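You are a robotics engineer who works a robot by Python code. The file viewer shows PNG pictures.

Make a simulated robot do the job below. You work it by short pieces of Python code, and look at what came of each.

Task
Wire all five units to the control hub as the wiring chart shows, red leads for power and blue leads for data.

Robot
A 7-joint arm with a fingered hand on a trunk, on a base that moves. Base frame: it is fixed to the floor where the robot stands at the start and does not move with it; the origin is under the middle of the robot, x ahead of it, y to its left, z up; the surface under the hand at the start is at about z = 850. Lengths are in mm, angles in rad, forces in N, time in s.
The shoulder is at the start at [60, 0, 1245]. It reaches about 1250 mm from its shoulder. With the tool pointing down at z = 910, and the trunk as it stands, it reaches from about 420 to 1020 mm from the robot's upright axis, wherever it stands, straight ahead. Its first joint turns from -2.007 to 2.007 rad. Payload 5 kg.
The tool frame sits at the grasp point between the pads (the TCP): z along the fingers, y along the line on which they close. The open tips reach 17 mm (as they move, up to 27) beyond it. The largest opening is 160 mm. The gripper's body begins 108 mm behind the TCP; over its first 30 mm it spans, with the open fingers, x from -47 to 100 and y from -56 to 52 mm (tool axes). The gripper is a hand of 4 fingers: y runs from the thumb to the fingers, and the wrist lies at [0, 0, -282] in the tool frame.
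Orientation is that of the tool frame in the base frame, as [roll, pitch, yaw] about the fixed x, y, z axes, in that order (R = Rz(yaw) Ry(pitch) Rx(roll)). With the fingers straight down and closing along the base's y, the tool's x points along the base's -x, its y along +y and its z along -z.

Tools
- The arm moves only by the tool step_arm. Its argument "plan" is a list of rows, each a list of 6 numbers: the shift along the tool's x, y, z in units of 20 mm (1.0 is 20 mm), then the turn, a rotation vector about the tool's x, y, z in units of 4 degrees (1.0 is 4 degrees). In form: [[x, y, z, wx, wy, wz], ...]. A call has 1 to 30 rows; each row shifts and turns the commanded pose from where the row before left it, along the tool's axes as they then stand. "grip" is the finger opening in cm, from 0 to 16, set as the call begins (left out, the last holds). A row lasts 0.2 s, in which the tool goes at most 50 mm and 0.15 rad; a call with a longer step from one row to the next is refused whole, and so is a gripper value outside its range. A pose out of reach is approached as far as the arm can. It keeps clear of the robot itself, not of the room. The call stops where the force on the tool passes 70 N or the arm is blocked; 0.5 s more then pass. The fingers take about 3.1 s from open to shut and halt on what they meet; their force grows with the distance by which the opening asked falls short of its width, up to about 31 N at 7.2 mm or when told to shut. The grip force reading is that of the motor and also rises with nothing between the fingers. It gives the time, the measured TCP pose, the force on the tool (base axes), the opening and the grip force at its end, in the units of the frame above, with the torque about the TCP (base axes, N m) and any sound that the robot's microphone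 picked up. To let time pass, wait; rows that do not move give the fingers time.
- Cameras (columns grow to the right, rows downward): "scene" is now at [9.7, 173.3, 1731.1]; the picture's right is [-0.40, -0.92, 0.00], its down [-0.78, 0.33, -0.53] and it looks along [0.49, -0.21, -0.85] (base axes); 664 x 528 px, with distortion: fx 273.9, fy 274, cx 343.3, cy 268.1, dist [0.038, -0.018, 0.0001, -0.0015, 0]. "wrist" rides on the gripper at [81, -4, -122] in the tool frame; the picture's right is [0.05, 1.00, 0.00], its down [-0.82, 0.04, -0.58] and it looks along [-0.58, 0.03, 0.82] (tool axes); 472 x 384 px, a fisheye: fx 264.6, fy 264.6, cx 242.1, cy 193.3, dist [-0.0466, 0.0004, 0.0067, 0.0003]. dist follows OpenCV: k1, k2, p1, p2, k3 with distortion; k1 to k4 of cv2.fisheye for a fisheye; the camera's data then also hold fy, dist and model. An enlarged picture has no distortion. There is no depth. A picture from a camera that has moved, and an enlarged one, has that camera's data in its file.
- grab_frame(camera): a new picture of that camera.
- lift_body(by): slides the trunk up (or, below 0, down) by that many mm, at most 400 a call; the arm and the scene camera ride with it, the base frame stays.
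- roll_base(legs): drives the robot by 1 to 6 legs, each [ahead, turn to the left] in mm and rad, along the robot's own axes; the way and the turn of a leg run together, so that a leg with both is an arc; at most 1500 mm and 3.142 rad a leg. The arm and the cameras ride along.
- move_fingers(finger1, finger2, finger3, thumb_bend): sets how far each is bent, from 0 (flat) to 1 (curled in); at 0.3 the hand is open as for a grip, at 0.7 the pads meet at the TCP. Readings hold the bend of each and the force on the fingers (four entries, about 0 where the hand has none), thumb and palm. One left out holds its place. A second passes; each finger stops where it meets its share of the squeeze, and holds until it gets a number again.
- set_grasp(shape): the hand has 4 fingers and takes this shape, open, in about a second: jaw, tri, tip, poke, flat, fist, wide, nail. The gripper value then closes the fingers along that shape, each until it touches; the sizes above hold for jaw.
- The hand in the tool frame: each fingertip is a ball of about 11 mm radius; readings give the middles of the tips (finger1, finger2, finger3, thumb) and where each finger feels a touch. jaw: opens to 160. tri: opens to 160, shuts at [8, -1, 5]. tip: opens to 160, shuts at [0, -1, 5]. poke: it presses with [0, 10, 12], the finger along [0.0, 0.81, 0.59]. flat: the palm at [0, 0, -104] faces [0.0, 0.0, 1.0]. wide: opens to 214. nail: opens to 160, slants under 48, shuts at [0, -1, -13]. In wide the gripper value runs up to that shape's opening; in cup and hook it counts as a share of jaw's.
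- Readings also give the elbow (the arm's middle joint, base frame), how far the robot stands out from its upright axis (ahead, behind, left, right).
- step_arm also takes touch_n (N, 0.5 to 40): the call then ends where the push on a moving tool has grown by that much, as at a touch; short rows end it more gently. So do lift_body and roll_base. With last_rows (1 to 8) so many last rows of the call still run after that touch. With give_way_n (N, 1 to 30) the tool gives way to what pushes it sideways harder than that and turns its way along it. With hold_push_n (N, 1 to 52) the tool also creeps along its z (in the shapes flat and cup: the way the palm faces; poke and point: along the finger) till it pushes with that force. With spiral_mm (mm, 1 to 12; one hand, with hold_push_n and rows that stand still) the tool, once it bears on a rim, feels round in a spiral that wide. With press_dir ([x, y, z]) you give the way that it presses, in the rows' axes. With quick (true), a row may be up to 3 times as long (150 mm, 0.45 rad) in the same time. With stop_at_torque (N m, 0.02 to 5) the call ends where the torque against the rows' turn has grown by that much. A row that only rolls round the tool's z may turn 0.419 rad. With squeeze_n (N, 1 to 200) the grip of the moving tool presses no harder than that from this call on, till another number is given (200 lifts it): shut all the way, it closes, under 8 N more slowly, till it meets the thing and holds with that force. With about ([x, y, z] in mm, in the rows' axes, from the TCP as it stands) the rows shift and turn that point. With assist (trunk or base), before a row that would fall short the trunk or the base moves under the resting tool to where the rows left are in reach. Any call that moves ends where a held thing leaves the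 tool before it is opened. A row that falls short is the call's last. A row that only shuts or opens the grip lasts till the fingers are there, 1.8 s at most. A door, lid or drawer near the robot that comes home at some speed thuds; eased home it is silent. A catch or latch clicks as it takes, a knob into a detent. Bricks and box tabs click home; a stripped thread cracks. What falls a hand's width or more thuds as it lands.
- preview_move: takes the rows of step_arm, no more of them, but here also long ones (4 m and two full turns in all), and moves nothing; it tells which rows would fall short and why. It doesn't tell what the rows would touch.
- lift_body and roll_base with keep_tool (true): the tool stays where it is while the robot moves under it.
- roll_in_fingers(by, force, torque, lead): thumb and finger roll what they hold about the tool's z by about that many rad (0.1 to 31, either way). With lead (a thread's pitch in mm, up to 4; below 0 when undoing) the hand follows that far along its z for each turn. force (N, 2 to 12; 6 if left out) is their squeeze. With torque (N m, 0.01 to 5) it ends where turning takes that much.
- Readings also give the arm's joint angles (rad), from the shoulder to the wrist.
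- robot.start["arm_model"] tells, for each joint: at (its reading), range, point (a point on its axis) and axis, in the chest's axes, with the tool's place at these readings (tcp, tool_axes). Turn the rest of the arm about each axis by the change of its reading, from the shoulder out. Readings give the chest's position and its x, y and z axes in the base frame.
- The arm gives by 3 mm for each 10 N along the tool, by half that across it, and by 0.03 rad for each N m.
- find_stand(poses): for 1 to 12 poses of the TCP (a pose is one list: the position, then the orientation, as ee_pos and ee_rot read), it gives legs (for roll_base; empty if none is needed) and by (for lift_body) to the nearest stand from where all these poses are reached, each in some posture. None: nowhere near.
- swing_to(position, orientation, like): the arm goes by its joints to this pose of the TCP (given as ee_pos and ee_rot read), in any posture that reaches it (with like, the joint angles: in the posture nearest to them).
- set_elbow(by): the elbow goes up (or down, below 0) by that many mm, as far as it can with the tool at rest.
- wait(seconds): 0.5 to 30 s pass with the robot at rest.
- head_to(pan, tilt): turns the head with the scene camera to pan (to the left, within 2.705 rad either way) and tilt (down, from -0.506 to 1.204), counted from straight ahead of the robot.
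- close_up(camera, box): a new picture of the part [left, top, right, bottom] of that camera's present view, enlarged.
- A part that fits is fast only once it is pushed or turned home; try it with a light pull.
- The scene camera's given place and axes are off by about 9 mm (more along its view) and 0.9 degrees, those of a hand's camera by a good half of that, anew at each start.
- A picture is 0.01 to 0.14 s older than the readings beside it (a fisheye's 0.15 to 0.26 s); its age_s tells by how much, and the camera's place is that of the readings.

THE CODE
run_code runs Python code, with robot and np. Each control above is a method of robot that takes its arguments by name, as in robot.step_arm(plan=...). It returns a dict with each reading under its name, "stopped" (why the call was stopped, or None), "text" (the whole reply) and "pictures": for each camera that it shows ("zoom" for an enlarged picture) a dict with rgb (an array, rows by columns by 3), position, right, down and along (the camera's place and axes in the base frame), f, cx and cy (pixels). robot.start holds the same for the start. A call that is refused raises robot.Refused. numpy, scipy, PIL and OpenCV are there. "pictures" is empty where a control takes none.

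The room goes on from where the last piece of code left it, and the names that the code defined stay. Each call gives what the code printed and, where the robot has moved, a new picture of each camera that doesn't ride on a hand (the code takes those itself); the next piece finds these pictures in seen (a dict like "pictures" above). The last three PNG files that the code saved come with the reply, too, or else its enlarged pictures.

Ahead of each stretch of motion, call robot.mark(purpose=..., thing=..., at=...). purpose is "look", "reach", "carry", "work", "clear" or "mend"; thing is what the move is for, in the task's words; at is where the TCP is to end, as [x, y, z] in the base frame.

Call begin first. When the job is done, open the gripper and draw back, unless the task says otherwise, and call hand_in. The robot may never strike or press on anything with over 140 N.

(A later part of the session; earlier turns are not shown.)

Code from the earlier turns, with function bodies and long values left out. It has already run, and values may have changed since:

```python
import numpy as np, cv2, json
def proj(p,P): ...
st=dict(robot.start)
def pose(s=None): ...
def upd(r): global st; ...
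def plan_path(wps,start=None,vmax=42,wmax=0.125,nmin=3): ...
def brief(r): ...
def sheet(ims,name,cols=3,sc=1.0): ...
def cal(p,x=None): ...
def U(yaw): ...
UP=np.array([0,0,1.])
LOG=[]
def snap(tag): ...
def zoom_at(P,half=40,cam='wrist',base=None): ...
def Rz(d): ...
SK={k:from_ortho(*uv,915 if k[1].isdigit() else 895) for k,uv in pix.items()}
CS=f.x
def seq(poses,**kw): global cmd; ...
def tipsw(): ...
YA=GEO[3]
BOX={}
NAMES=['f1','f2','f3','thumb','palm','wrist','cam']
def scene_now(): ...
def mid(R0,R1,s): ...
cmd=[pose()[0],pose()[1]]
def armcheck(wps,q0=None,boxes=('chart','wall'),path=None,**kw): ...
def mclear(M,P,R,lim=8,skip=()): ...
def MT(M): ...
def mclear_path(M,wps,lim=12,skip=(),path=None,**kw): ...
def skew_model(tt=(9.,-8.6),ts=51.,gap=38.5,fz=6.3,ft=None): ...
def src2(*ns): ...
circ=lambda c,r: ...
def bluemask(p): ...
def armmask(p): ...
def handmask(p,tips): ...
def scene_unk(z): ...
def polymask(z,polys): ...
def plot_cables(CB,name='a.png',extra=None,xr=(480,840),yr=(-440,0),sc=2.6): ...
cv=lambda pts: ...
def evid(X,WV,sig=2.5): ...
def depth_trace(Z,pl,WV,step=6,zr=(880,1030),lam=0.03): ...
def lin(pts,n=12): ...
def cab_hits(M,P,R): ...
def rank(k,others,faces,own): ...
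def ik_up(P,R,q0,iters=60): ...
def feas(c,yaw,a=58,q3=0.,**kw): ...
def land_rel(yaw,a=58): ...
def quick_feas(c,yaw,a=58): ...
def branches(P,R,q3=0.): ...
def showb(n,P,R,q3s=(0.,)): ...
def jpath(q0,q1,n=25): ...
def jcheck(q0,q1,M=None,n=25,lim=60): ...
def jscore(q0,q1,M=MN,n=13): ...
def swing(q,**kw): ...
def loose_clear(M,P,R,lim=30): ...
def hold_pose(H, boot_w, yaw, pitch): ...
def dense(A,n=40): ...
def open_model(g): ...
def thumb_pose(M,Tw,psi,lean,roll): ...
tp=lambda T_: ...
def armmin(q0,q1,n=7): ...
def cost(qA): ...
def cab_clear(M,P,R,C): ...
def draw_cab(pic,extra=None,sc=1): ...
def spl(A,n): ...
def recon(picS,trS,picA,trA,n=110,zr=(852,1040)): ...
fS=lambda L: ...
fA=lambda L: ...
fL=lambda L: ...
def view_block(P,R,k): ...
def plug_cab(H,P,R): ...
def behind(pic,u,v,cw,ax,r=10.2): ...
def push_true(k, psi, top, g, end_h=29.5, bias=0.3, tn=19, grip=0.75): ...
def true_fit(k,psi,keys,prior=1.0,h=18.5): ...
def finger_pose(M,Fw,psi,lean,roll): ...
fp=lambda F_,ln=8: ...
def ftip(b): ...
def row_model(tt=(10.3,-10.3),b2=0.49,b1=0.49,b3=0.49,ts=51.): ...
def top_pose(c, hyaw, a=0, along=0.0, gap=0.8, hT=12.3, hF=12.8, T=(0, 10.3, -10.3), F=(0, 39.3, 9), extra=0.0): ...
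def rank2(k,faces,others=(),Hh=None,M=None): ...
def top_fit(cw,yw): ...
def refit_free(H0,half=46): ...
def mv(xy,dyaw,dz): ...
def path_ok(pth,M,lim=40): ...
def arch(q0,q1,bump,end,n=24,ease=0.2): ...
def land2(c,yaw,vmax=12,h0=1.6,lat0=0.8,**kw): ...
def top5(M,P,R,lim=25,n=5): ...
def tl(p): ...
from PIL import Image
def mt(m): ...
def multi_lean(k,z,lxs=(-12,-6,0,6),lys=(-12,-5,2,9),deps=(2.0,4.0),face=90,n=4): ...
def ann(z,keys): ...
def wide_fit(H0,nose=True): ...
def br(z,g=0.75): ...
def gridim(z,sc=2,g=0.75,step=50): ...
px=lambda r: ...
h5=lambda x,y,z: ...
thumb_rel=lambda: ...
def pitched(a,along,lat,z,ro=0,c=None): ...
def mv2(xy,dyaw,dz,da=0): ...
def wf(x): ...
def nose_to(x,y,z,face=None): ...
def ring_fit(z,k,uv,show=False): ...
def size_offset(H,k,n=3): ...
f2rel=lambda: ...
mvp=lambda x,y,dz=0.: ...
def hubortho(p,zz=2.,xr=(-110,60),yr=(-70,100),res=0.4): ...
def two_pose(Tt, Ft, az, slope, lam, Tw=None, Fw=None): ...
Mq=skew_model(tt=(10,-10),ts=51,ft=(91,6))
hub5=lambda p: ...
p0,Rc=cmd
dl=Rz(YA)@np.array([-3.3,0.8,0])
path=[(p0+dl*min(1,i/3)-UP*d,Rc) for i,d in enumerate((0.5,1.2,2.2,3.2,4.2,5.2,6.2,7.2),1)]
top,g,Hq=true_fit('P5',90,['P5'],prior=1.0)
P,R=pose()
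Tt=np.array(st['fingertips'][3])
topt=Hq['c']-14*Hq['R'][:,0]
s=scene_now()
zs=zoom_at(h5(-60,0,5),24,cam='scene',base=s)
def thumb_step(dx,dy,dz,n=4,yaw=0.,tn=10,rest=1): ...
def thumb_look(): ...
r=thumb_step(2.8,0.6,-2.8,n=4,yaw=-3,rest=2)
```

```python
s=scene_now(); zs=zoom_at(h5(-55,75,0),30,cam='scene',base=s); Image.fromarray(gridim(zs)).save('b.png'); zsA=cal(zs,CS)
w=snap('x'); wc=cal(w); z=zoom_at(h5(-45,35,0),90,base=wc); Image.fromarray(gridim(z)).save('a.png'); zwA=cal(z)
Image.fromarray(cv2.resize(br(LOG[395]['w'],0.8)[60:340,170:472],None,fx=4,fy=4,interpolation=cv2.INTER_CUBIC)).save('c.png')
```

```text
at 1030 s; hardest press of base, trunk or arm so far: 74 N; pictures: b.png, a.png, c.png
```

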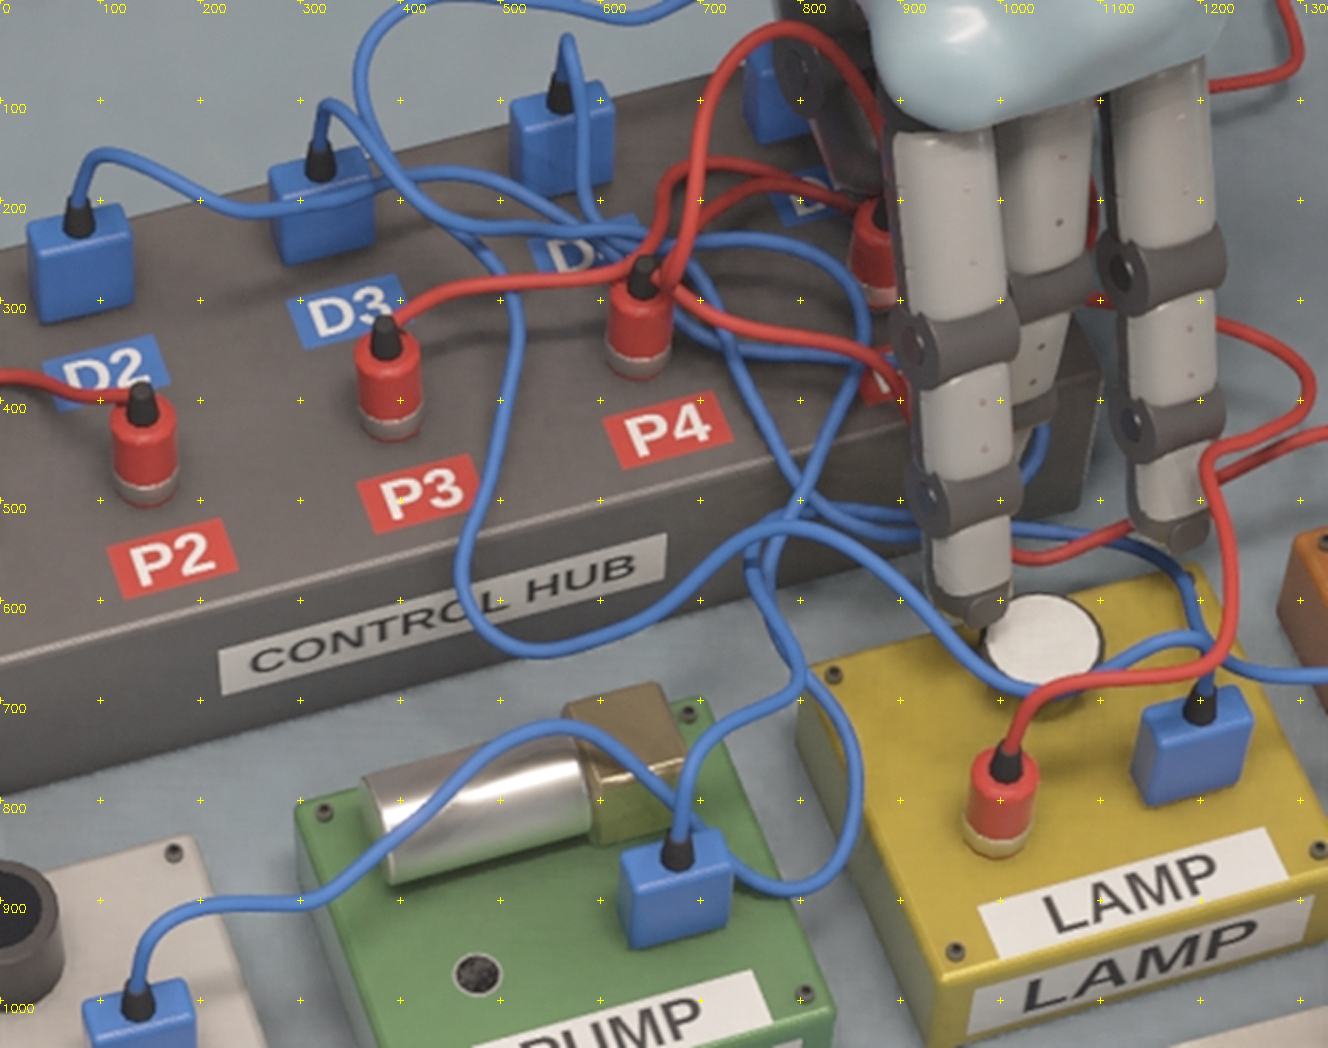

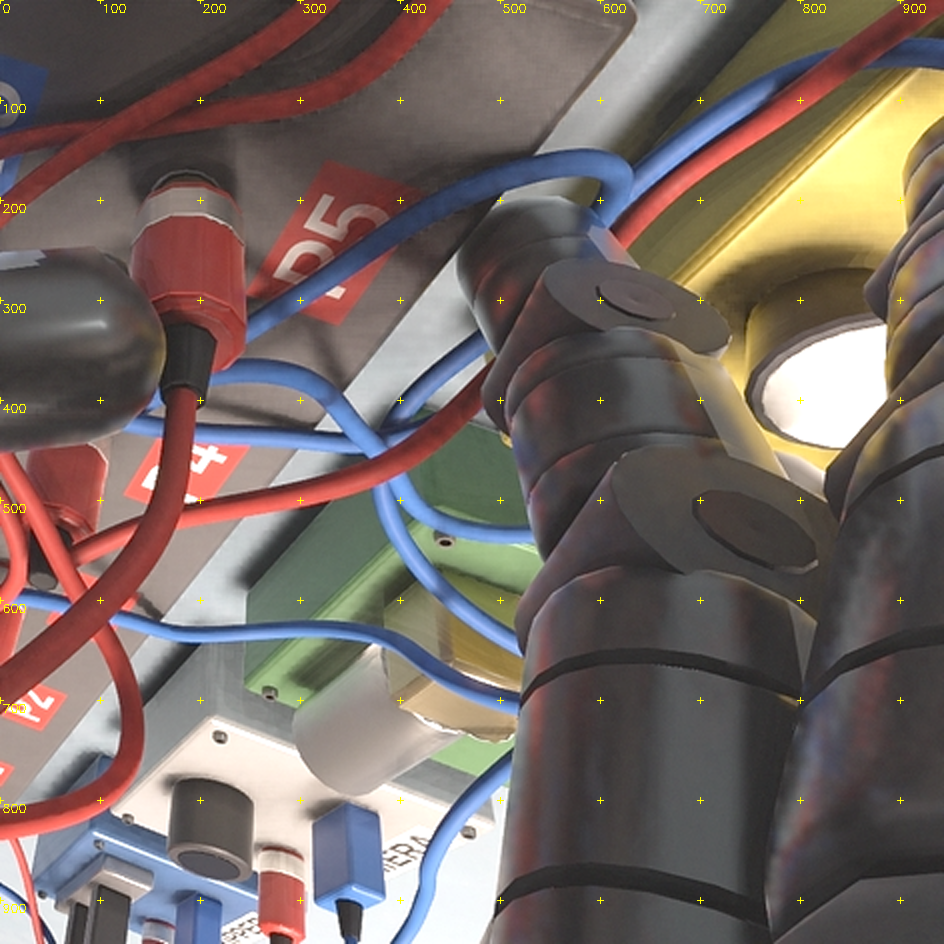

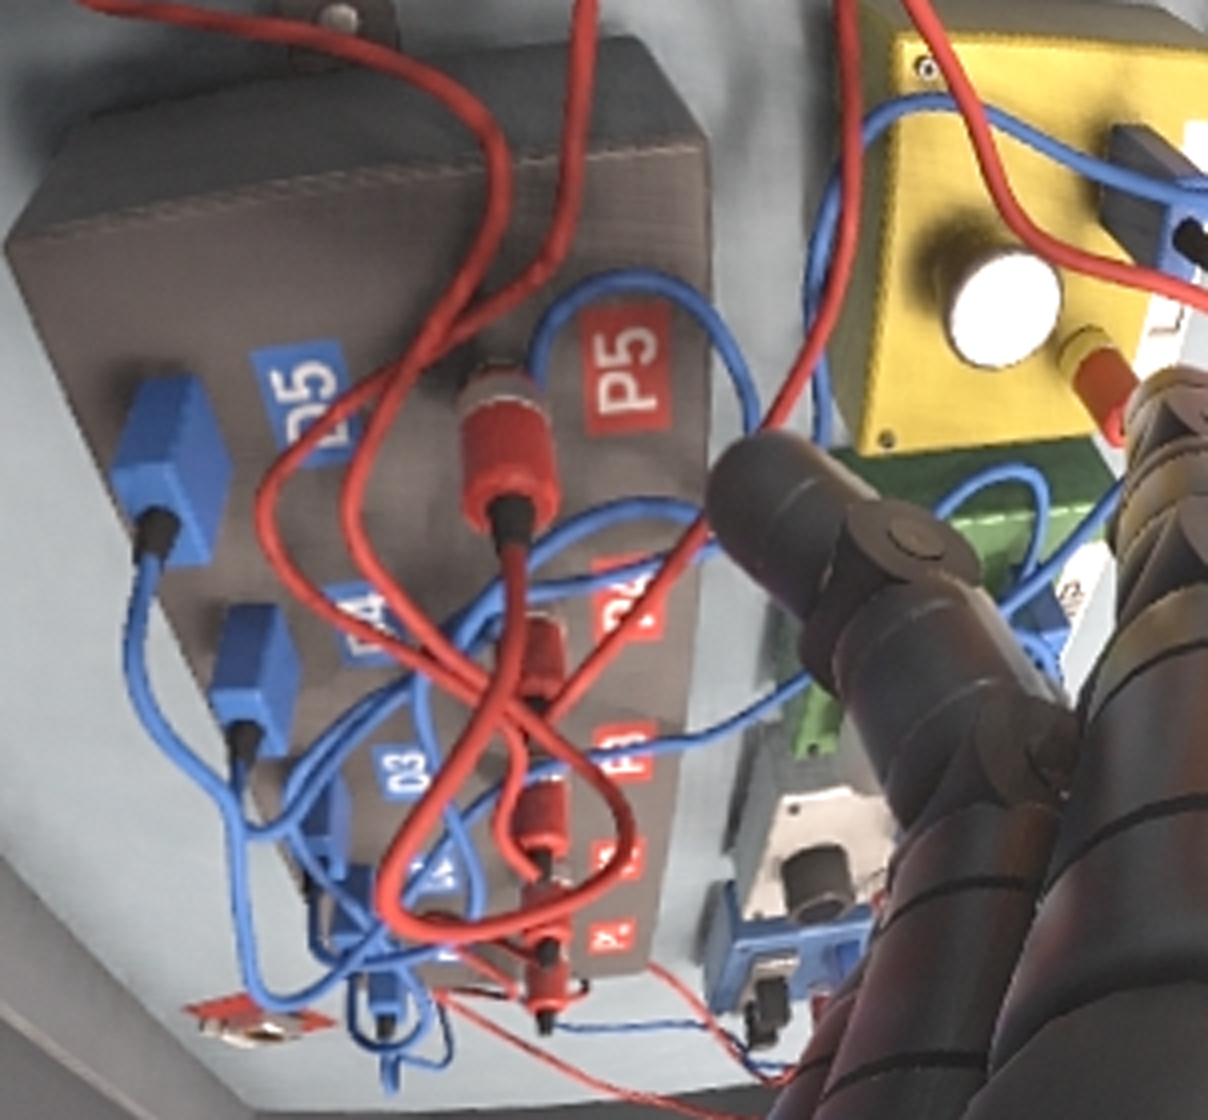

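```python
Tp=np.array([0,-20,4.]); Fp=np.array([0,18.5,6.]); To=np.array([0,-26,4.]); Fo=np.array([0,29,6.]); F1=np.array([30,70,6.]); F3=np.array([-30,127,-18.])
def pinch_pose(az,slope,lam,c=(-1.,0.5,33.2)):
    p,R=two_pose(Tp,Fp,az,slope,lam,Tw=np.zeros(3)); return h5(*c)-R@((Tp+Fp)/2+[0,0.9,0]),R
def showp(A): print('T',hub5(A[0]+A[1]@To),'F2',hub5(A[0]+A[1]@Fo),'F1',hub5(A[0]+A[1]@F1),'F3',hub5(A[0]+A[1]@F3))
for az in (-10,-15,-20):
    for lam in (15,22):
        A=pinch_pose(az,19,lam); print(az,lam,'pinch',hub5(A[0]+A[1]@Tp),hub5(A[0]+A[1]@Fp),end=' '); showp(A)
def model3(tt,ft,f1):
    M=skew_model(tt=tuple(tt[1:]),ts=np.interp(-tt[1],[13,23,53,93],[45,41,26,0]),ft=tuple(ft[1:])); M1=skew_model(tt=tuple(tt[1:]),ft=tuple(f1[1:]))
    keep=M['ks']!=0; add=M1['ks']==1; M=dict(M)
    M['pt']=np.vstack([M['pt'][keep],M1['pt'][add]+[30,0,0]]); M['rad']=np.concatenate([M['rad'][keep],M1['rad'][add]]); M['ks']=np.concatenate([M['ks'][keep],np.zeros(add.sum(),int)]); return M
M3=model3(To,Fo,F1); print(NAMES)
Af=pinch_pose(-12,19,18); print(mclear(MT(M3),*Af,lim=14))
```

```text
-10 15 pinch [17.8 -2.8 39.7] [-18.1   3.5  27.2] T [23.5 -3.7 41.4] F2 [-28.1   5.1  24.3] F1 [-69.5 -17.5   5.5] F3 [-125.8   44.2   26.7]
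-10 22 pinch [17.8 -2.8 39.7] [-18.1   3.5  27.2] T [23.5 -3.7 41.4] F2 [-28.1   5.1  24.2] F1 [-68.2 -16.9   2.1] F3 [-127.3   39.8   28.9]
-15 15 pinch [17.4 -4.4 39.7] [-17.8   5.   27.2] T [23.  -5.8 41.4] F2 [-27.5   7.5  24.3] F1 [-70.8 -11.5   5.5] F3 [-121.5   54.9   26.7]
-15 22 pinch [17.4 -4.4 39.7] [-17.8   5.   27.2] T [23.  -5.8 41.4] F2 [-27.6   7.4  24.2] F1 [-69.4 -11.    2.1] F3 [-123.4   50.6   28.9]
-20 15 pinch [16.9 -6.  39.7] [-17.3   6.4  27.2] T [22.4 -7.9 41.4] F2 [-26.8   9.8  24.3] F1 [-71.6  -5.4   5.5] F3 [-116.3   65.2   26.7]
-20 22 pinch [16.9 -6.  39.7] [-17.3   6.5  27.2] T [22.4 -7.9 41.4] F2 [-26.8   9.7  24.2] F1 [-70.2  -5.    2.1] F3 [-118.6   61.1   28.9]
['f1', 'f2', 'f3', 'thumb', 'palm', 'wrist', 'cam']
{'f2/hub': 10.2, 'f2/plugP5': 10.0, 'thumb/plugP5': 5.2, 'thumb/bootP5': 7.5}
at 1030 s; hardest press of base, trunk or arm so far: 74 N; pictures: none, as the robot has not moved
```

```python
def f1_pose(f,az,slope=19,lam=20):
    R=two_pose(Tp,Fp,az,slope,lam,Tw=np.zeros(3))[1]; return h5(*f)-R@F1,R
Af=pinch_pose(-14,19,20); showp(Af)
sw=[((-26,-9,27),-52),((-26,-9,10.8),-52),((-33,-9.5,10.8),-52),((-41,-10,10.8),-53),((-48,-10.5,9.5),-52),((-54,-11,7),-48),((-60,-11.5,5.5),-41),((-65,-12,4.7),-32),((-68,-12,4.2),-22),((-69.7,-12.3,4),-14)]
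path=[f1_pose(f,a) for f,a in sw]
for A in path: showp(A); print('      ',mclear(MT(M3),*A,lim=10))
qs=armcheck(path); print(np.array(qs).round(2)[[0,len(qs)//2,-1]])
```

```text
T [23.1 -5.4 41.4] F2 [-27.7   7.   24.2] F1 [-69.6 -12.4   3.1] F3 [-123.8   49.7   28.3]
T [ 51.4 -60.6  65.3] F2 [ 19.  -19.6  48.1] F1 [-26.  -9.  27.] F3 [-30.4  73.3  52.2]
       {'f1/plugP5': 8.2, 'f2/bootP5': 3.3}
T [ 51.4 -60.6  49.1] F2 [ 19.  -19.6  31.9] F1 [-26.   -9.   10.8] F3 [-30.4  73.3  36. ]
       {'f1/hub': -4.6, 'f1/plugP5': 8.2, 'f2/plugP5': -3.1, 'f2/bootP5': -7.1}
T [ 44.4 -61.1  49.1] F2 [ 12.  -20.1  31.9] F1 [-33.   -9.5  10.8] F3 [-37.4  72.8  36. ]
       {'f1/hub': -4.6, 'f2/plugP5': -2.8, 'f2/bootP5': -5.9}
T [ 35.5 -63.   49.1] F2 [  3.8 -21.4  31.9] F1 [-41.  -10.   10.8] F3 [-44.   72.3  36. ]
       {'f1/hub': -1.2, 'f2/plugP5': -2.0, 'f2/bootP5': -0.4}
T [ 29.4 -62.1  47.8] F2 [ -3.  -21.1  30.6] F1 [-48.  -10.5   9.5] F3 [-52.4  71.8  34.7]
       {'f1/hub': -1.9, 'f2/plugP5': -1.3, 'f2/bootP5': 3.6}
T [ 26.8 -57.1  45.3] F2 [ -8.4 -18.4  28.1] F1 [-54. -11.   7.] F3 [-64.2  70.8  32.2]
       {'f1/hub': 3.1, 'f2/plugP5': -0.6, 'f2/bootP5': 5.1}
T [ 25.8 -47.4  43.8] F2 [-13.8 -13.3  26.6] F1 [-60.  -11.5   5.5] F3 [-80.   68.4  30.7]
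       {'f1/hub': 8.0, 'f2/plugP5': -1.8, 'f2/bootP5': 5.5}
T [ 25.4 -34.   43. ] F2 [-19.1  -6.6  25.8] F1 [-65.  -12.    4.7] F3 [-97.3  63.8  29.9]
       {'f2/plugP5': 1.2, 'f2/bootP5': 7.4}
T [ 24.8 -18.   42.5] F2 [-23.8   1.3  25.3] F1 [-68.  -12.    4.2] F3 [-113.    57.    29.4]
       {'f2/plugP5': 5.9, 'thumb/plugP5': 9.6}
T [23.1 -5.3 42.3] F2 [-27.7   7.   25.1] F1 [-69.7 -12.3   4. ] F3 [-123.8   49.8   29.2]
       {'f2/plugP5': 9.8, 'thumb/plugP5': 5.3, 'thumb/bootP5': 7.2}
arm axis distances {'wdrum/chart': (117, '11/16')} end q [ 1.18  1.24  0.83  1.88  1.82 -0.35  0.71] elbow [ 273. -434. 1525.]
[[ 1.09  1.28  0.86  1.78  1.74 -0.5   0.53]
 [ 1.14  1.22  0.85  1.9   1.19 -0.51  1.96]
 [ 1.18  1.24  0.83  1.88  1.82 -0.35  0.71]]
at 1030 s; hardest press of base, trunk or arm so far: 74 N; pictures: none, as the robot has not moved
```

```python
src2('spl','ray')
def rc(trS,trA,n=14):
    X,e=recon(zsA,np.array(trS)/2.,zwA,np.array(trA)/2.,n=60); print('err %.2f'%e); print(np.array([hub5(x) for x in X[::max(1,60//n)]]).round(0).tolist()); return X
print('B4 arch'); XB4=rc([(720,240),(770,240),(820,255),(858,300),(862,350),(835,420),(800,500),(778,550),(772,600),(800,670)],[(100,440),(150,400),(215,375),(270,368),(320,390),(365,440),(400,490),(450,525),(520,535),(600,540)])
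print('RH'); XRH=rc([(690,300),(730,325),(790,338),(850,350),(890,380),(908,415)],[(60,560),(120,538),(200,515),(300,492),(380,468),(440,425),(485,375),(560,290)])
print('B5'); XB5=rc([(700,290),(725,350),(760,420),(795,480),(830,520),(880,535)],[(60,410),(130,422),(200,432),(280,438),(360,440),(420,428),(470,395),(520,340)])
print('B2 rear'); XB2=rc([(685,330),(730,350),(790,355),(860,358)],[(100,420),(170,375),(250,330),(330,270),(400,225),(470,185),(550,162)])
```

```text
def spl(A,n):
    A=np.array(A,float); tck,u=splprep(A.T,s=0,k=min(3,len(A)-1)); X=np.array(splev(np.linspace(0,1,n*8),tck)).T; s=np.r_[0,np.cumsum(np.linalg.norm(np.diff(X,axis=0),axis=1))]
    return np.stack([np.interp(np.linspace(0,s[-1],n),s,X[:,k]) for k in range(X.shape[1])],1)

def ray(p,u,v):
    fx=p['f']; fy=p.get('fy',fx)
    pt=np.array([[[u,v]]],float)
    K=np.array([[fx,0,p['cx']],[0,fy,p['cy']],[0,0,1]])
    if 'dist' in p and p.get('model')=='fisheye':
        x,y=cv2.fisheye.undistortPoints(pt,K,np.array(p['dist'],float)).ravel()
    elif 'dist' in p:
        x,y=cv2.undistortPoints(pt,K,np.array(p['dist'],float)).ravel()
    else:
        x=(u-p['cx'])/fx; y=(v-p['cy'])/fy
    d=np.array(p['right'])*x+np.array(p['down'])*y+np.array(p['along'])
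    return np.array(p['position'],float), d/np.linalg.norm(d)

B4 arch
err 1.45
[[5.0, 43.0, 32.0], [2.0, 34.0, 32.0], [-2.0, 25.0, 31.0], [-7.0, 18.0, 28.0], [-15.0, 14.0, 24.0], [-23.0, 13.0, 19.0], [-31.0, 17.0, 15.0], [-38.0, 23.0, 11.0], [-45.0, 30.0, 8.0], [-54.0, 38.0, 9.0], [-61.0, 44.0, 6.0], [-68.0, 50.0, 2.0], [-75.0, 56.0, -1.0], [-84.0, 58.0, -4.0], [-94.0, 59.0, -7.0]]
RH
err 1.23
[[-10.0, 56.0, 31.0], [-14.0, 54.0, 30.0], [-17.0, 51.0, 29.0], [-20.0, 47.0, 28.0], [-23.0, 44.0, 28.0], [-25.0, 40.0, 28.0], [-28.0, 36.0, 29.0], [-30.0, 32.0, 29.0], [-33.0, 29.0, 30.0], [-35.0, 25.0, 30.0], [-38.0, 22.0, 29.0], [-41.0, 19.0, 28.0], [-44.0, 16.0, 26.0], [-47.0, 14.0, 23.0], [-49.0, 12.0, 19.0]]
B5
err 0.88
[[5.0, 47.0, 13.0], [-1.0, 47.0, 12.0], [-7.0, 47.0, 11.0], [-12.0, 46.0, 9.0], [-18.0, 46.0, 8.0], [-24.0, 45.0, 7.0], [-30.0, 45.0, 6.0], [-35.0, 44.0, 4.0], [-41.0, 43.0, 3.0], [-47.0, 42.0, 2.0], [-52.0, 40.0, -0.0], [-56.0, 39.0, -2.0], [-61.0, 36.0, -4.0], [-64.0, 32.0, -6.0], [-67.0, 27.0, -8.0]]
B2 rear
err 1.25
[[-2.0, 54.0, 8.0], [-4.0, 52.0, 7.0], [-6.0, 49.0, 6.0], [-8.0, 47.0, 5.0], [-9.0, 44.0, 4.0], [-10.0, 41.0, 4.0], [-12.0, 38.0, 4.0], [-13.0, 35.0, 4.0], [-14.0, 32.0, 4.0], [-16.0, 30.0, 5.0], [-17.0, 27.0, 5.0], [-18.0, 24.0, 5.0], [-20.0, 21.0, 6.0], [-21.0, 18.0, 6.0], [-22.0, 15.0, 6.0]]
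at 1030 s; hardest press of base, trunk or arm so far: 74 N; pictures: none, as the robot has not moved
```

```python
F3h=np.array([-30,69,6.]); F1f=np.array([30,126,-16.])
def model3b(tt,ft,f3):
    M=skew_model(tt=tuple(tt[1:]),ts=np.interp(-tt[1],[13,23,53,93],[45,41,26,0]),ft=tuple(ft[1:])); M1=skew_model(tt=tuple(tt[1:]),ft=tuple(f3[1:]))
    keep=M['ks']!=2; add=M1['ks']==1; M=dict(M)
    M['pt']=np.vstack([M['pt'][keep],M1['pt'][add]+[-30,0,0]]); M['rad']=np.concatenate([M['rad'][keep],M1['rad'][add]]); M['ks']=np.concatenate([M['ks'][keep],np.full(add.sum(),2)]); return M
M3=model3b(To,Fo,F3h)
def showp(A): print('T',hub5(A[0]+A[1]@To),'F2',hub5(A[0]+A[1]@Fo),'F3',hub5(A[0]+A[1]@F3h),'F1',hub5(A[0]+A[1]@F1f))
def f3_pose(f,az,slope=20,lam=-15):
    R=two_pose(Tp,Fp,az,slope,lam,Tw=np.zeros(3))[1]; return h5(*f)-R@F3h,R
def cabd(M,A,X):
    pts=M['pt']@A[1].T+A[0]; d=np.linalg.norm(pts[:,None]-X[None],axis=2)-M['rad'][:,None]-1.8; i=d.min(1).argmin(); return NAMES[M['ks'][i]],round(float(d.min()),1)
for az in (28,32,36): showp(pinch_pose(az,20,-15))
Af=pinch_pose(32,20,-15); ff=hub5(Af[0]+Af[1]@F3h)
sw=[((-27,-8,28),2),((-27,-8,10.8),2),((-34,-8.5,10.8),3),((-41,-9,10.8),6),((-48,-9.5,9.7),10),((-54,-10,7),15),((-60,-10,5.5),21),((-65,-10,4.8),27),(ff+[0,0,2],32)]
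path=[f3_pose(f,a) for f,a in sw]
for A in path: showp(A); print('      ',mclear(MT(M3),*A,lim=10),'B4',cabd(M3,A,XB4))
qs=armcheck(path); print(np.array(qs).round(2))
```

```text
T [20.9 12.  41.8] F2 [-25.2 -12.2  23.8] F3 [-70.4  -2.8   4.7] F1 [-104.5  -79.3   22.8]
T [20.  13.5 41.8] F2 [-24.2 -13.9  23.8] F3 [-70.   -7.7   4.7] F1 [-98.7 -86.3  22.8]
T [19.  14.9 41.8] F2 [-23.2 -15.4  23.8] F3 [-69.3 -12.5   4.7] F1 [-92.4 -92.9  22.8]
T [ 61.5 -34.7  65.1] F2 [  9.6 -36.3  47.1] F3 [-27.  -8.  28.] F1 [-91.1 -61.8  46.1]
       {'f3/plugP5': 9.1} B4 ('f3', 11.3)
T [ 61.5 -34.7  47.9] F2 [  9.6 -36.3  29.9] F3 [-27.   -8.   10.8] F1 [-91.1 -61.8  28.9]
       {'f3/hub': -4.4, 'f3/plugP5': 9.1} B4 ('f3', 8.8)
T [ 55.  -33.6  47.9] F2 [  3.1 -36.1  29.9] F3 [-34.   -8.5  10.8] F1 [-97.2 -63.4  28.9]
       {'f3/hub': -4.4} B4 ('f3', 12.2)
T [ 49.2 -29.4  47.9] F2 [ -2.5 -34.6  29.9] F3 [-41.   -9.   10.8] F1 [-101.2  -67.1   28.9]
       {'f3/hub': -2.3} B4 ('f3', 16.0)
T [ 43.4 -23.6  46.8] F2 [ -7.8 -32.4  28.8] F3 [-48.   -9.5   9.7] F1 [-104.   -71.7   27.8]
       {'f3/hub': 0.7} B4 ('f3', 20.0)
T [ 38.3 -16.1  44.1] F2 [-12.  -29.3  26.1] F3 [-54. -10.   7.] F1 [-104.4  -76.8   25.1]
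       {'f3/hub': 3.1} B4 ('f3', 24.1)
T [32.4 -6.4 42.6] F2 [-16.2 -24.8  24.6] F3 [-60.  -10.    5.5] F1 [-103.1  -81.7   23.6]
       {'f3/hub': 8.0, 'f2/plugP5': 8.9} B4 ('f2', 25.6)
T [26.5  3.3 41.9] F2 [-19.9 -20.2  23.9] F3 [-65.  -10.    4.8] F1 [-100.4  -85.8   22.9]
       {'f2/plugP5': 7.3, 'thumb/plugP5': 8.3} B4 ('f2', 21.0)
T [20.  13.5 43.8] F2 [-24.2 -13.9  25.8] F3 [-70.   -7.7   6.7] F1 [-98.6 -86.3  24.8]
       {'f2/plugP5': 7.4, 'thumb/plugP5': 4.7, 'thumb/bootP5': 6.8} B4 ('thumb', 13.9)
arm axis distances {'wdrum/chart': (121, '10/10')} end q [ 0.93  1.09  0.65  2.    1.04 -0.49  0.97] elbow [ 356. -353. 1590.]
[[ 1.06  1.25  0.83  1.79  1.69 -0.51  0.58]
 [ 1.    1.19  0.77  1.82  1.56 -0.51  0.79]
 [ 0.94  1.14  0.73  1.85  1.43 -0.57  1.  ]
 [ 0.9   1.12  0.71  1.86  1.34 -0.66  1.15]
 [ 0.88  1.13  0.69  1.87  1.27 -0.69  1.23]
 [ 0.9   1.12  0.68  1.92  1.2  -0.65  1.19]
 [ 0.91  1.12  0.67  1.95  1.14 -0.6   1.13]
 [ 0.92  1.11  0.66  1.97  1.09 -0.55  1.06]
 [ 0.93  1.1   0.66  1.99  1.05 -0.51  1.  ]
 [ 0.93  1.09  0.65  2.    1.04 -0.49  0.97]]
at 1030 s; hardest press of base, trunk or arm so far: 74 N; pictures: none, as the robot has not moved
```

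```python
p0,Rc=cmd; hv=lambda x,y,z:Rz(YA)@np.array([x,y,0.])+z*UP
Hv=f3_pose((-27,-8,40),2); Tc=np.array([0,10,-11.]); Fc=np.array([0,90,6.])
R3_=mid(Rc,Hv[1],0.25); T0=p0+Rc@Tc
wps=[(p0+hv(0.5,0,8),Rc),(p0+hv(2.5,-1,18),Rc),(T0+hv(7,-7,33)-R3_@Tc,R3_),Hv]
path=plan_path(wps,vmax=9,wmax=0.06)
for p,R in path: print(hub5(p+R@Tc),hub5(p+R@Fc),hub5(p+R@F1f),hub5(p+R@F3))
print(mclear_path(Mq,None,path=path[2:],lim=8)); qs=armcheck(None,path=path)
robot.mark(purpose='mend',thing='blue lead under the red plug at P5',at=[float(v) for v in Hv[0]])
r=seq(path+[path[-1]])
w=snap('sw4'); z=zoom_at(h5(-15,0,10),60,base=cal(w)); sheet([w,br(z,0.8)],'a.png',2); print([hub5(t).tolist() for t in tipsw()])
```

```text
[19.1 -0.8 38. ] [-52.3  -8.6  -1.1] [-87.  -46.4   5.6] [-99.   11.7  14.9]
[20.  -1.2 45.4] [-51.4  -8.9   6.4] [-86.1 -46.7  13.1] [-98.1  11.4  22.4]
[21.9 -2.6 53.9] [-49.5 -10.3  14.8] [-84.5 -47.8  21.9] [-96.1  10.5  30.5]
[24.2 -5.7 61.6] [-47.3 -13.1  22.5] [-83.4 -49.2  31.2] [-93.3   9.8  36.9]
[25.6 -9.1 67.7] [-45.9 -16.2  28.6] [-83.  -50.8  38.9] [-91.2   8.6  41.7]
[ 25.1 -13.3  70.2] [-46.4 -20.2  31.1] [-84.7 -53.   42.9] [-91.    6.7  42.7]
[ 24.5 -17.6  72.6] [-47.  -24.2  33.5] [-86.4 -55.2  46.7] [-90.8   4.6  43.5]
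[ 24.  -21.8  75. ] [-47.6 -28.2  35.9] [-87.9 -57.3  50.3] [-90.5   2.4  44.1]
[ 23.4 -26.1  77.4] [-48.1 -32.2  38.2] [-89.4 -59.3  53.8] [-90.1   0.   44.6]
[ 23.  -29.7  79.4] [-48.5 -35.7  40.1] [-90.5 -60.9  56.7] [-89.6  -2.   45. ]
[ 22.8 -31.7  80.4] [-48.7 -37.5  41.1] [-91.1 -61.8  58.1] [-89.4  -3.2  45.1]
{'f2/hub': (6.1, '1/9'), 'thumb/bootP5': (7.5, '1/9')}
arm axis distances {} end q [ 0.88  1.09  0.71  1.88  1.34 -0.7   1.19] elbow [ 373. -335. 1595.]
t 1032.9 stop None pos [718.4, -282.8, 986.2] F [0.3, 0.3, 0.0] T [0.02, -0.02, 0.0] q [0.867, 1.077, 0.691, 1.878, 1.354, -0.689, 1.203]
   bend [0.0, 0.3, 0.0, 0.82] ff [0.1, 0.0, 0.0, 0.0, 0.0, 0.0] tips [0.2, 90.8, 6.9] [-0.4, 11.1, -11.1] err [-1.67  0.73  1.75] [ 0.03 -0.07 -0.47]
   >> joints allow a turn about the tool's z of: [2.094, -6.283]
   >> hardest press of base, trunk or arm so far: 74 N
   >> stops so far: 1
[[-93.4, -59.3, 59.5], [-51.0, -36.6, 41.7], [-90.8, -1.6, 46.6], [20.0, -30.6, 81.8]]
at 1033 s; hardest press of base, trunk or arm so far: 74 N; pictures: scene, a.png
```

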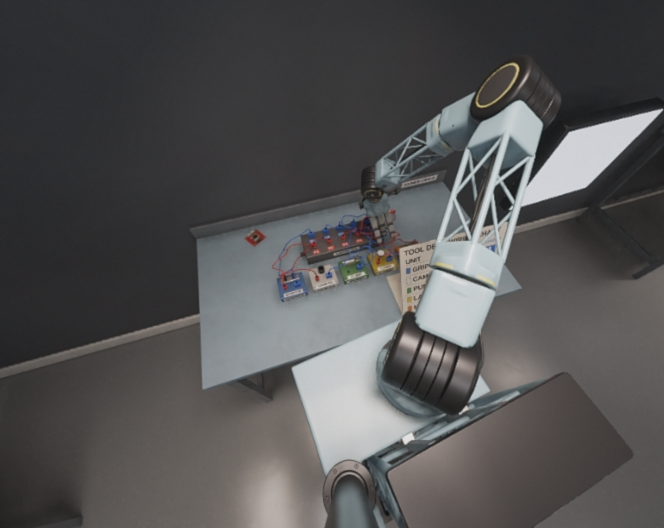

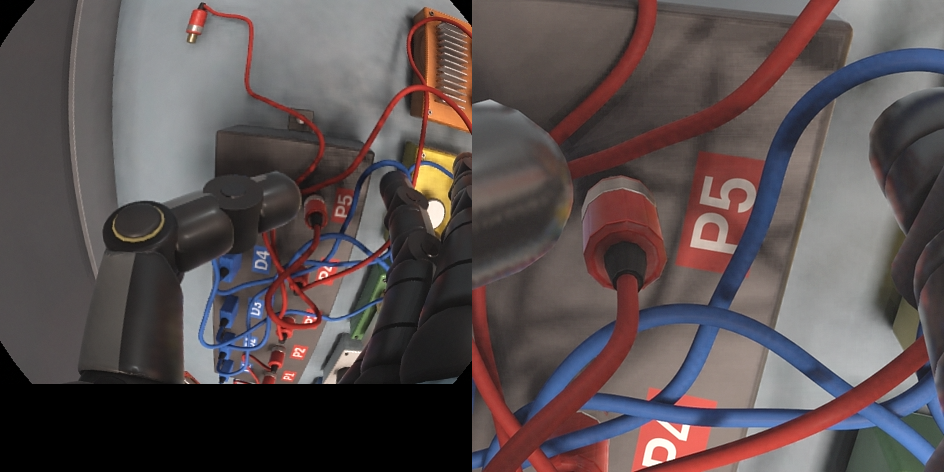

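```python
s=scene_now(); zs=zoom_at(h5(-40,10,15),24,cam='scene',base=s); Image.fromarray(gridim(zs)).save('b.png'); zsA=cal(zs,CS)
w=snap('x'); wc=cal(w); z=zoom_at(h5(-45,0,15),85,base=wc); Image.fromarray(gridim(z)).save('a.png'); zwA=cal(z)
```

```text
at 1033 s; hardest press of base, trunk or arm so far: 74 N; pictures: b.png, a.png
```

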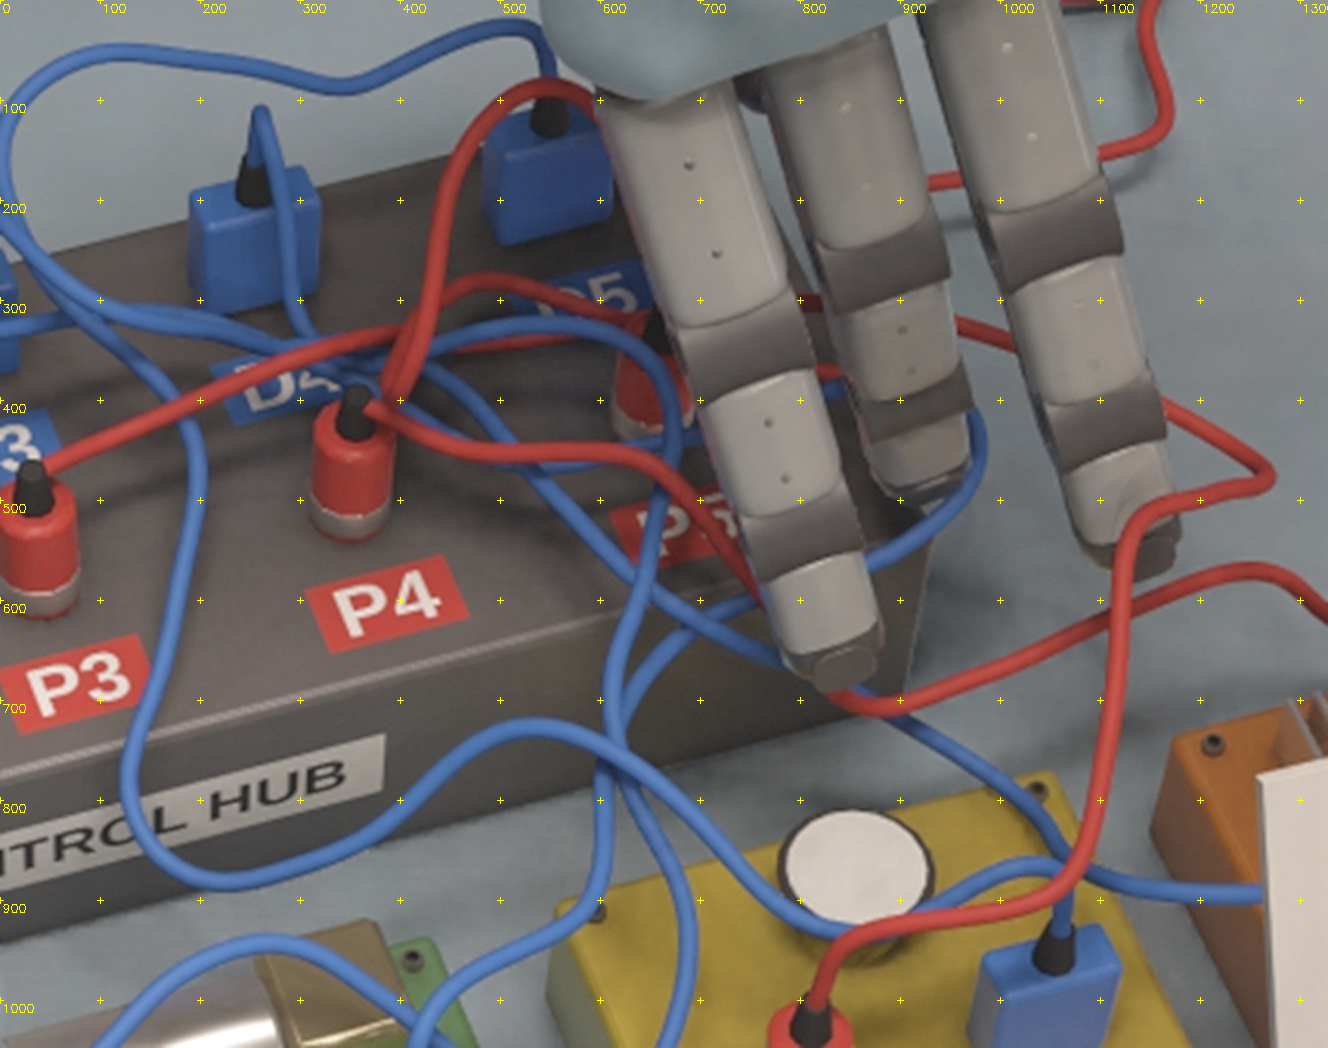

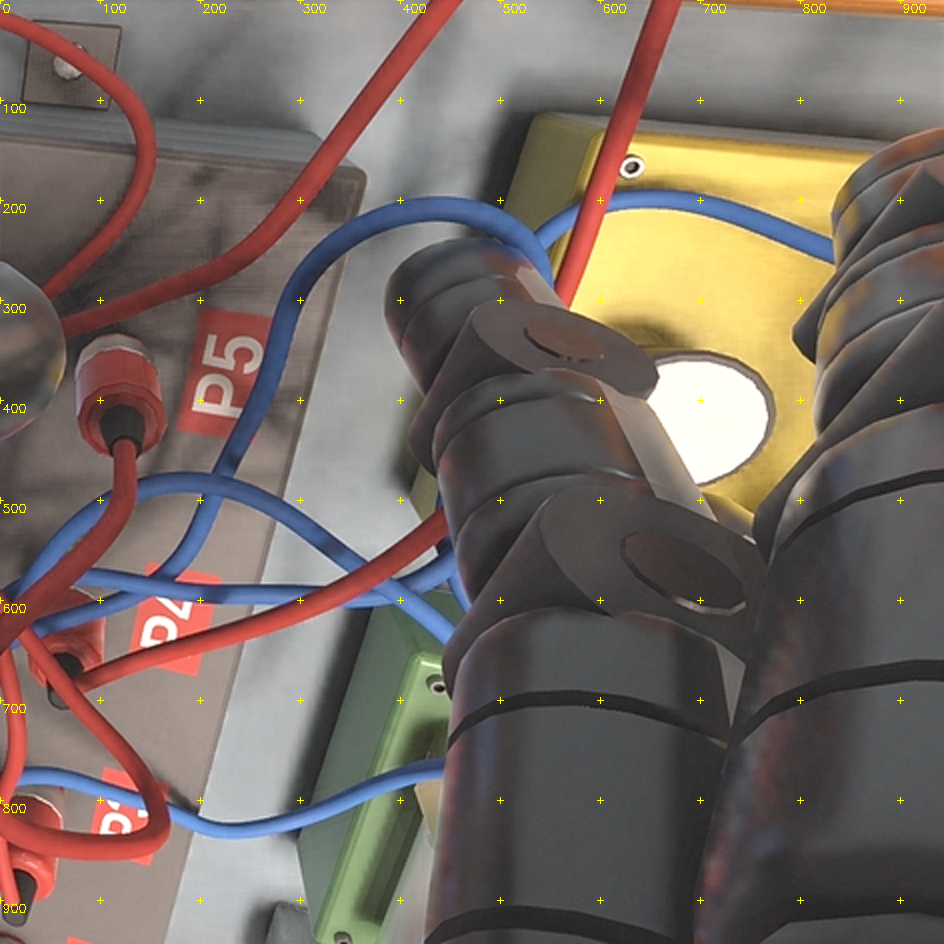

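```python
print('B2 rear'); XB2=rc([(420,410),(470,440),(540,465),(600,462),(650,445),(700,435),(760,415),(840,388),(900,380),(960,400),(980,440),(965,490),(920,535),(870,563)],[(20,640),(90,615),(150,592),(195,545),(225,470),(262,385),(285,310),(320,250),(370,215),(430,205),(490,215),(535,255),(555,300)],n=20)
print('B4 arch'); XB4=rc([(430,350),(490,332),(560,325),(630,345),(668,400),(670,470),(650,560),(622,640),(612,720)],[(0,620),(40,560),(90,510),(150,485),(210,483),(270,505),(340,555),(400,598),(450,640),(520,690)])
print('RH'); XRH=rc([(390,418),(440,445),(520,452),(620,452),(670,475),(720,535),(760,600)],[(80,682),(150,660),(230,632),(300,605),(370,570),(440,520),(500,440)])
for t in tipsw(): print(hub5(t), (proj(zsA,t)[0]*2).round(), (proj(zwA,t)[0]*2).round())
```

```text
B2 rear
err 0.78
[[-0.0, 51.0, 27.0], [-8.0, 46.0, 27.0], [-14.0, 41.0, 27.0], [-19.0, 35.0, 26.0], [-23.0, 27.0, 26.0], [-24.0, 19.0, 26.0], [-24.0, 12.0, 28.0], [-25.0, 4.0, 29.0], [-26.0, -4.0, 30.0], [-27.0, -12.0, 32.0], [-27.0, -20.0, 34.0], [-27.0, -28.0, 35.0], [-29.0, -36.0, 36.0], [-32.0, -43.0, 37.0], [-38.0, -48.0, 38.0], [-47.0, -50.0, 38.0], [-52.0, -49.0, 31.0], [-50.0, -47.0, 19.0], [-47.0, -43.0, 7.0], [-44.0, -38.0, -2.0]]
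B4 arch
err 0.82
[[11.0, 45.0, 30.0], [10.0, 37.0, 33.0], [7.0, 30.0, 36.0], [4.0, 22.0, 38.0], [-1.0, 16.0, 40.0], [-7.0, 10.0, 40.0], [-15.0, 7.0, 39.0], [-24.0, 7.0, 37.0], [-33.0, 10.0, 36.0], [-44.0, 15.0, 38.0], [-52.0, 20.0, 37.0], [-59.0, 25.0, 35.0], [-64.0, 29.0, 31.0], [-72.0, 35.0, 31.0], [-82.0, 40.0, 32.0]]
RH
err 0.98
[[-6.0, 60.0, 34.0], [-12.0, 56.0, 34.0], [-17.0, 52.0, 35.0], [-21.0, 47.0, 36.0], [-24.0, 42.0, 38.0], [-28.0, 37.0, 41.0], [-32.0, 32.0, 44.0], [-35.0, 28.0, 46.0], [-38.0, 23.0, 47.0], [-43.0, 18.0, 47.0], [-48.0, 15.0, 46.0], [-52.0, 12.0, 43.0], [-56.0, 9.0, 39.0], [-60.0, 7.0, 35.0], [-64.0, 5.0, 31.0]]
[-93.4 -59.3  59.5] [1127.  522.] [953. 212.]
[-51.  -36.6  41.7] [925. 444.] [463. 296.]
[-90.8  -1.6  46.6] [837. 625.] [690. 551.]
[ 20.  -30.6  81.8] [786.  57.] [-20. 347.]
at 1033 s; hardest press of base, trunk or arm so far: 74 N; pictures: none, as the robot has not moved
```

```python
r=upd(robot.move_fingers(finger2=0.61,thumb_bend=0.635)); brief(r)
w=snap('sw4'); wc=cal(w); z=zoom_at(h5(-25,0,10),75,base=wc); Image.fromarray(gridim(z)).save('a.png'); zwA=cal(z)
s=scene_now(); zs=zoom_at(h5(-40,10,15),24,cam='scene',base=s); Image.fromarray(gridim(zs)).save('b.png'); zsA=cal(zs,CS)
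print([hub5(t).tolist() for t in tipsw()])
```

```text
t 1034.1 stop None pos [718.2, -283.2, 986.1] F [0.1, 0.42, -0.1] T [0.0, 0.03, 0.01] q [0.867, 1.077, 0.691, 1.878, 1.356, -0.691, 1.201]
   bend [0.0, 0.49, 0.0, 0.63] ff [0.0, 0.0, 0.0, 0.0, 0.0, 0.1] tips [0.0, 48.5, 14.1] [0.6, -26.0, 3.5] err [-1.87  0.33  1.65] [ 0.05  0.04 -0.27]
   >> hardest press of base, trunk or arm so far: 74 N
   >> stops so far: 1
[[-93.5, -60.1, 59.6], [-8.6, -38.3, 47.5], [-91.1, -2.5, 46.8], [59.5, -35.1, 79.4]]
at 1035 s; hardest press of base, trunk or arm so far: 74 N; pictures: scene, a.png, b.png
```

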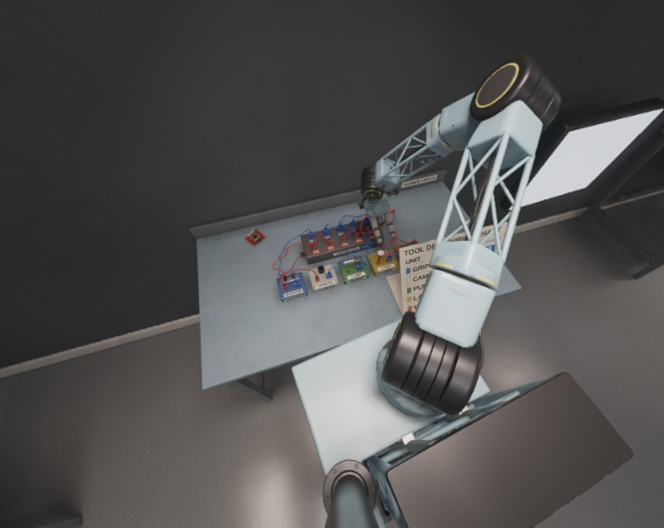

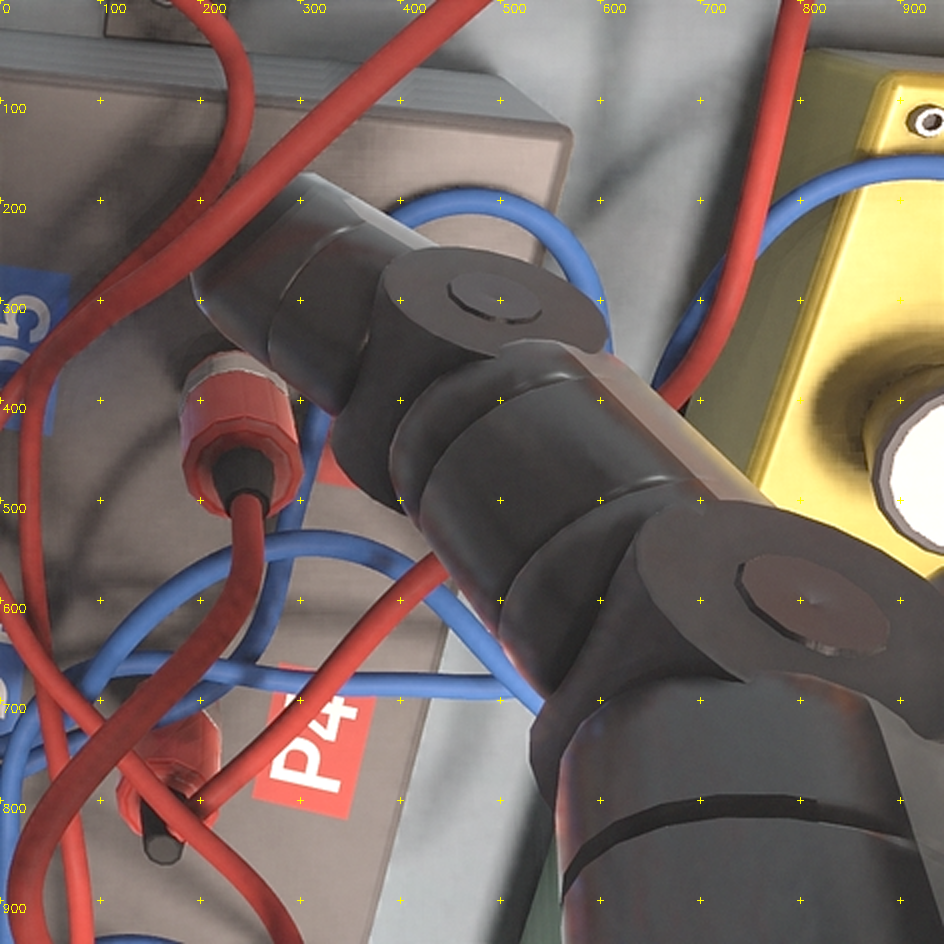

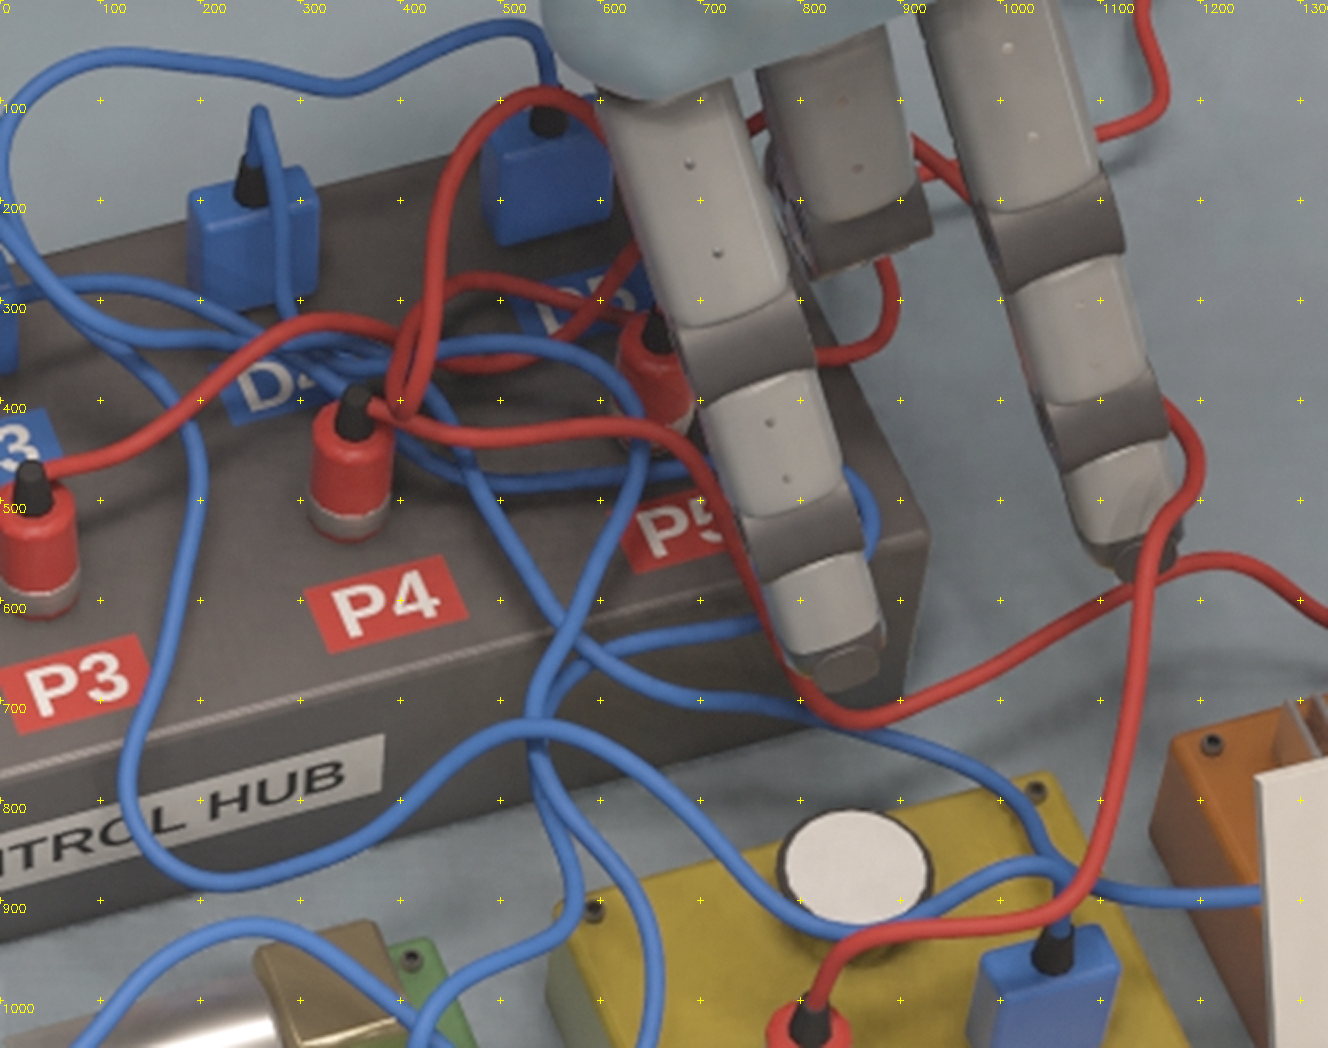

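```python
w=snap('x'); wc=cal(w); Image.fromarray(cv2.resize(br(w,0.8),None,fx=2.4,fy=2.4,interpolation=cv2.INTER_CUBIC)).save('a.png')
s=scene_now(); zs=zoom_at(h5(-80,-50,35),24,cam='scene',base=s); Image.fromarray(gridim(zs)).save('b.png'); zsB=cal(zs,CS)
z=zoom_at(h5(-8,0,4),30,base=wc); zc=cal(z); im=cv2.resize(br(z,0.7),None,fx=2,fy=2,interpolation=cv2.INTER_CUBIC)
for r_,zz,c_ in((8.4,5,(0,255,255)),(10.5,2,(255,255,0)),(15,2,(0,255,0))):
    for a in range(0,360,10):
        u=proj(zc,SK['P5']+r_*U(a)+zz*UP)[0]*2; cv2.circle(im,(int(u[0]),int(u[1])),2,c_,-1)
Image.fromarray(im).save('c.png')
```

```text
at 1035 s; hardest press of base, trunk or arm so far: 74 N; pictures: a.png, b.png, c.png
```

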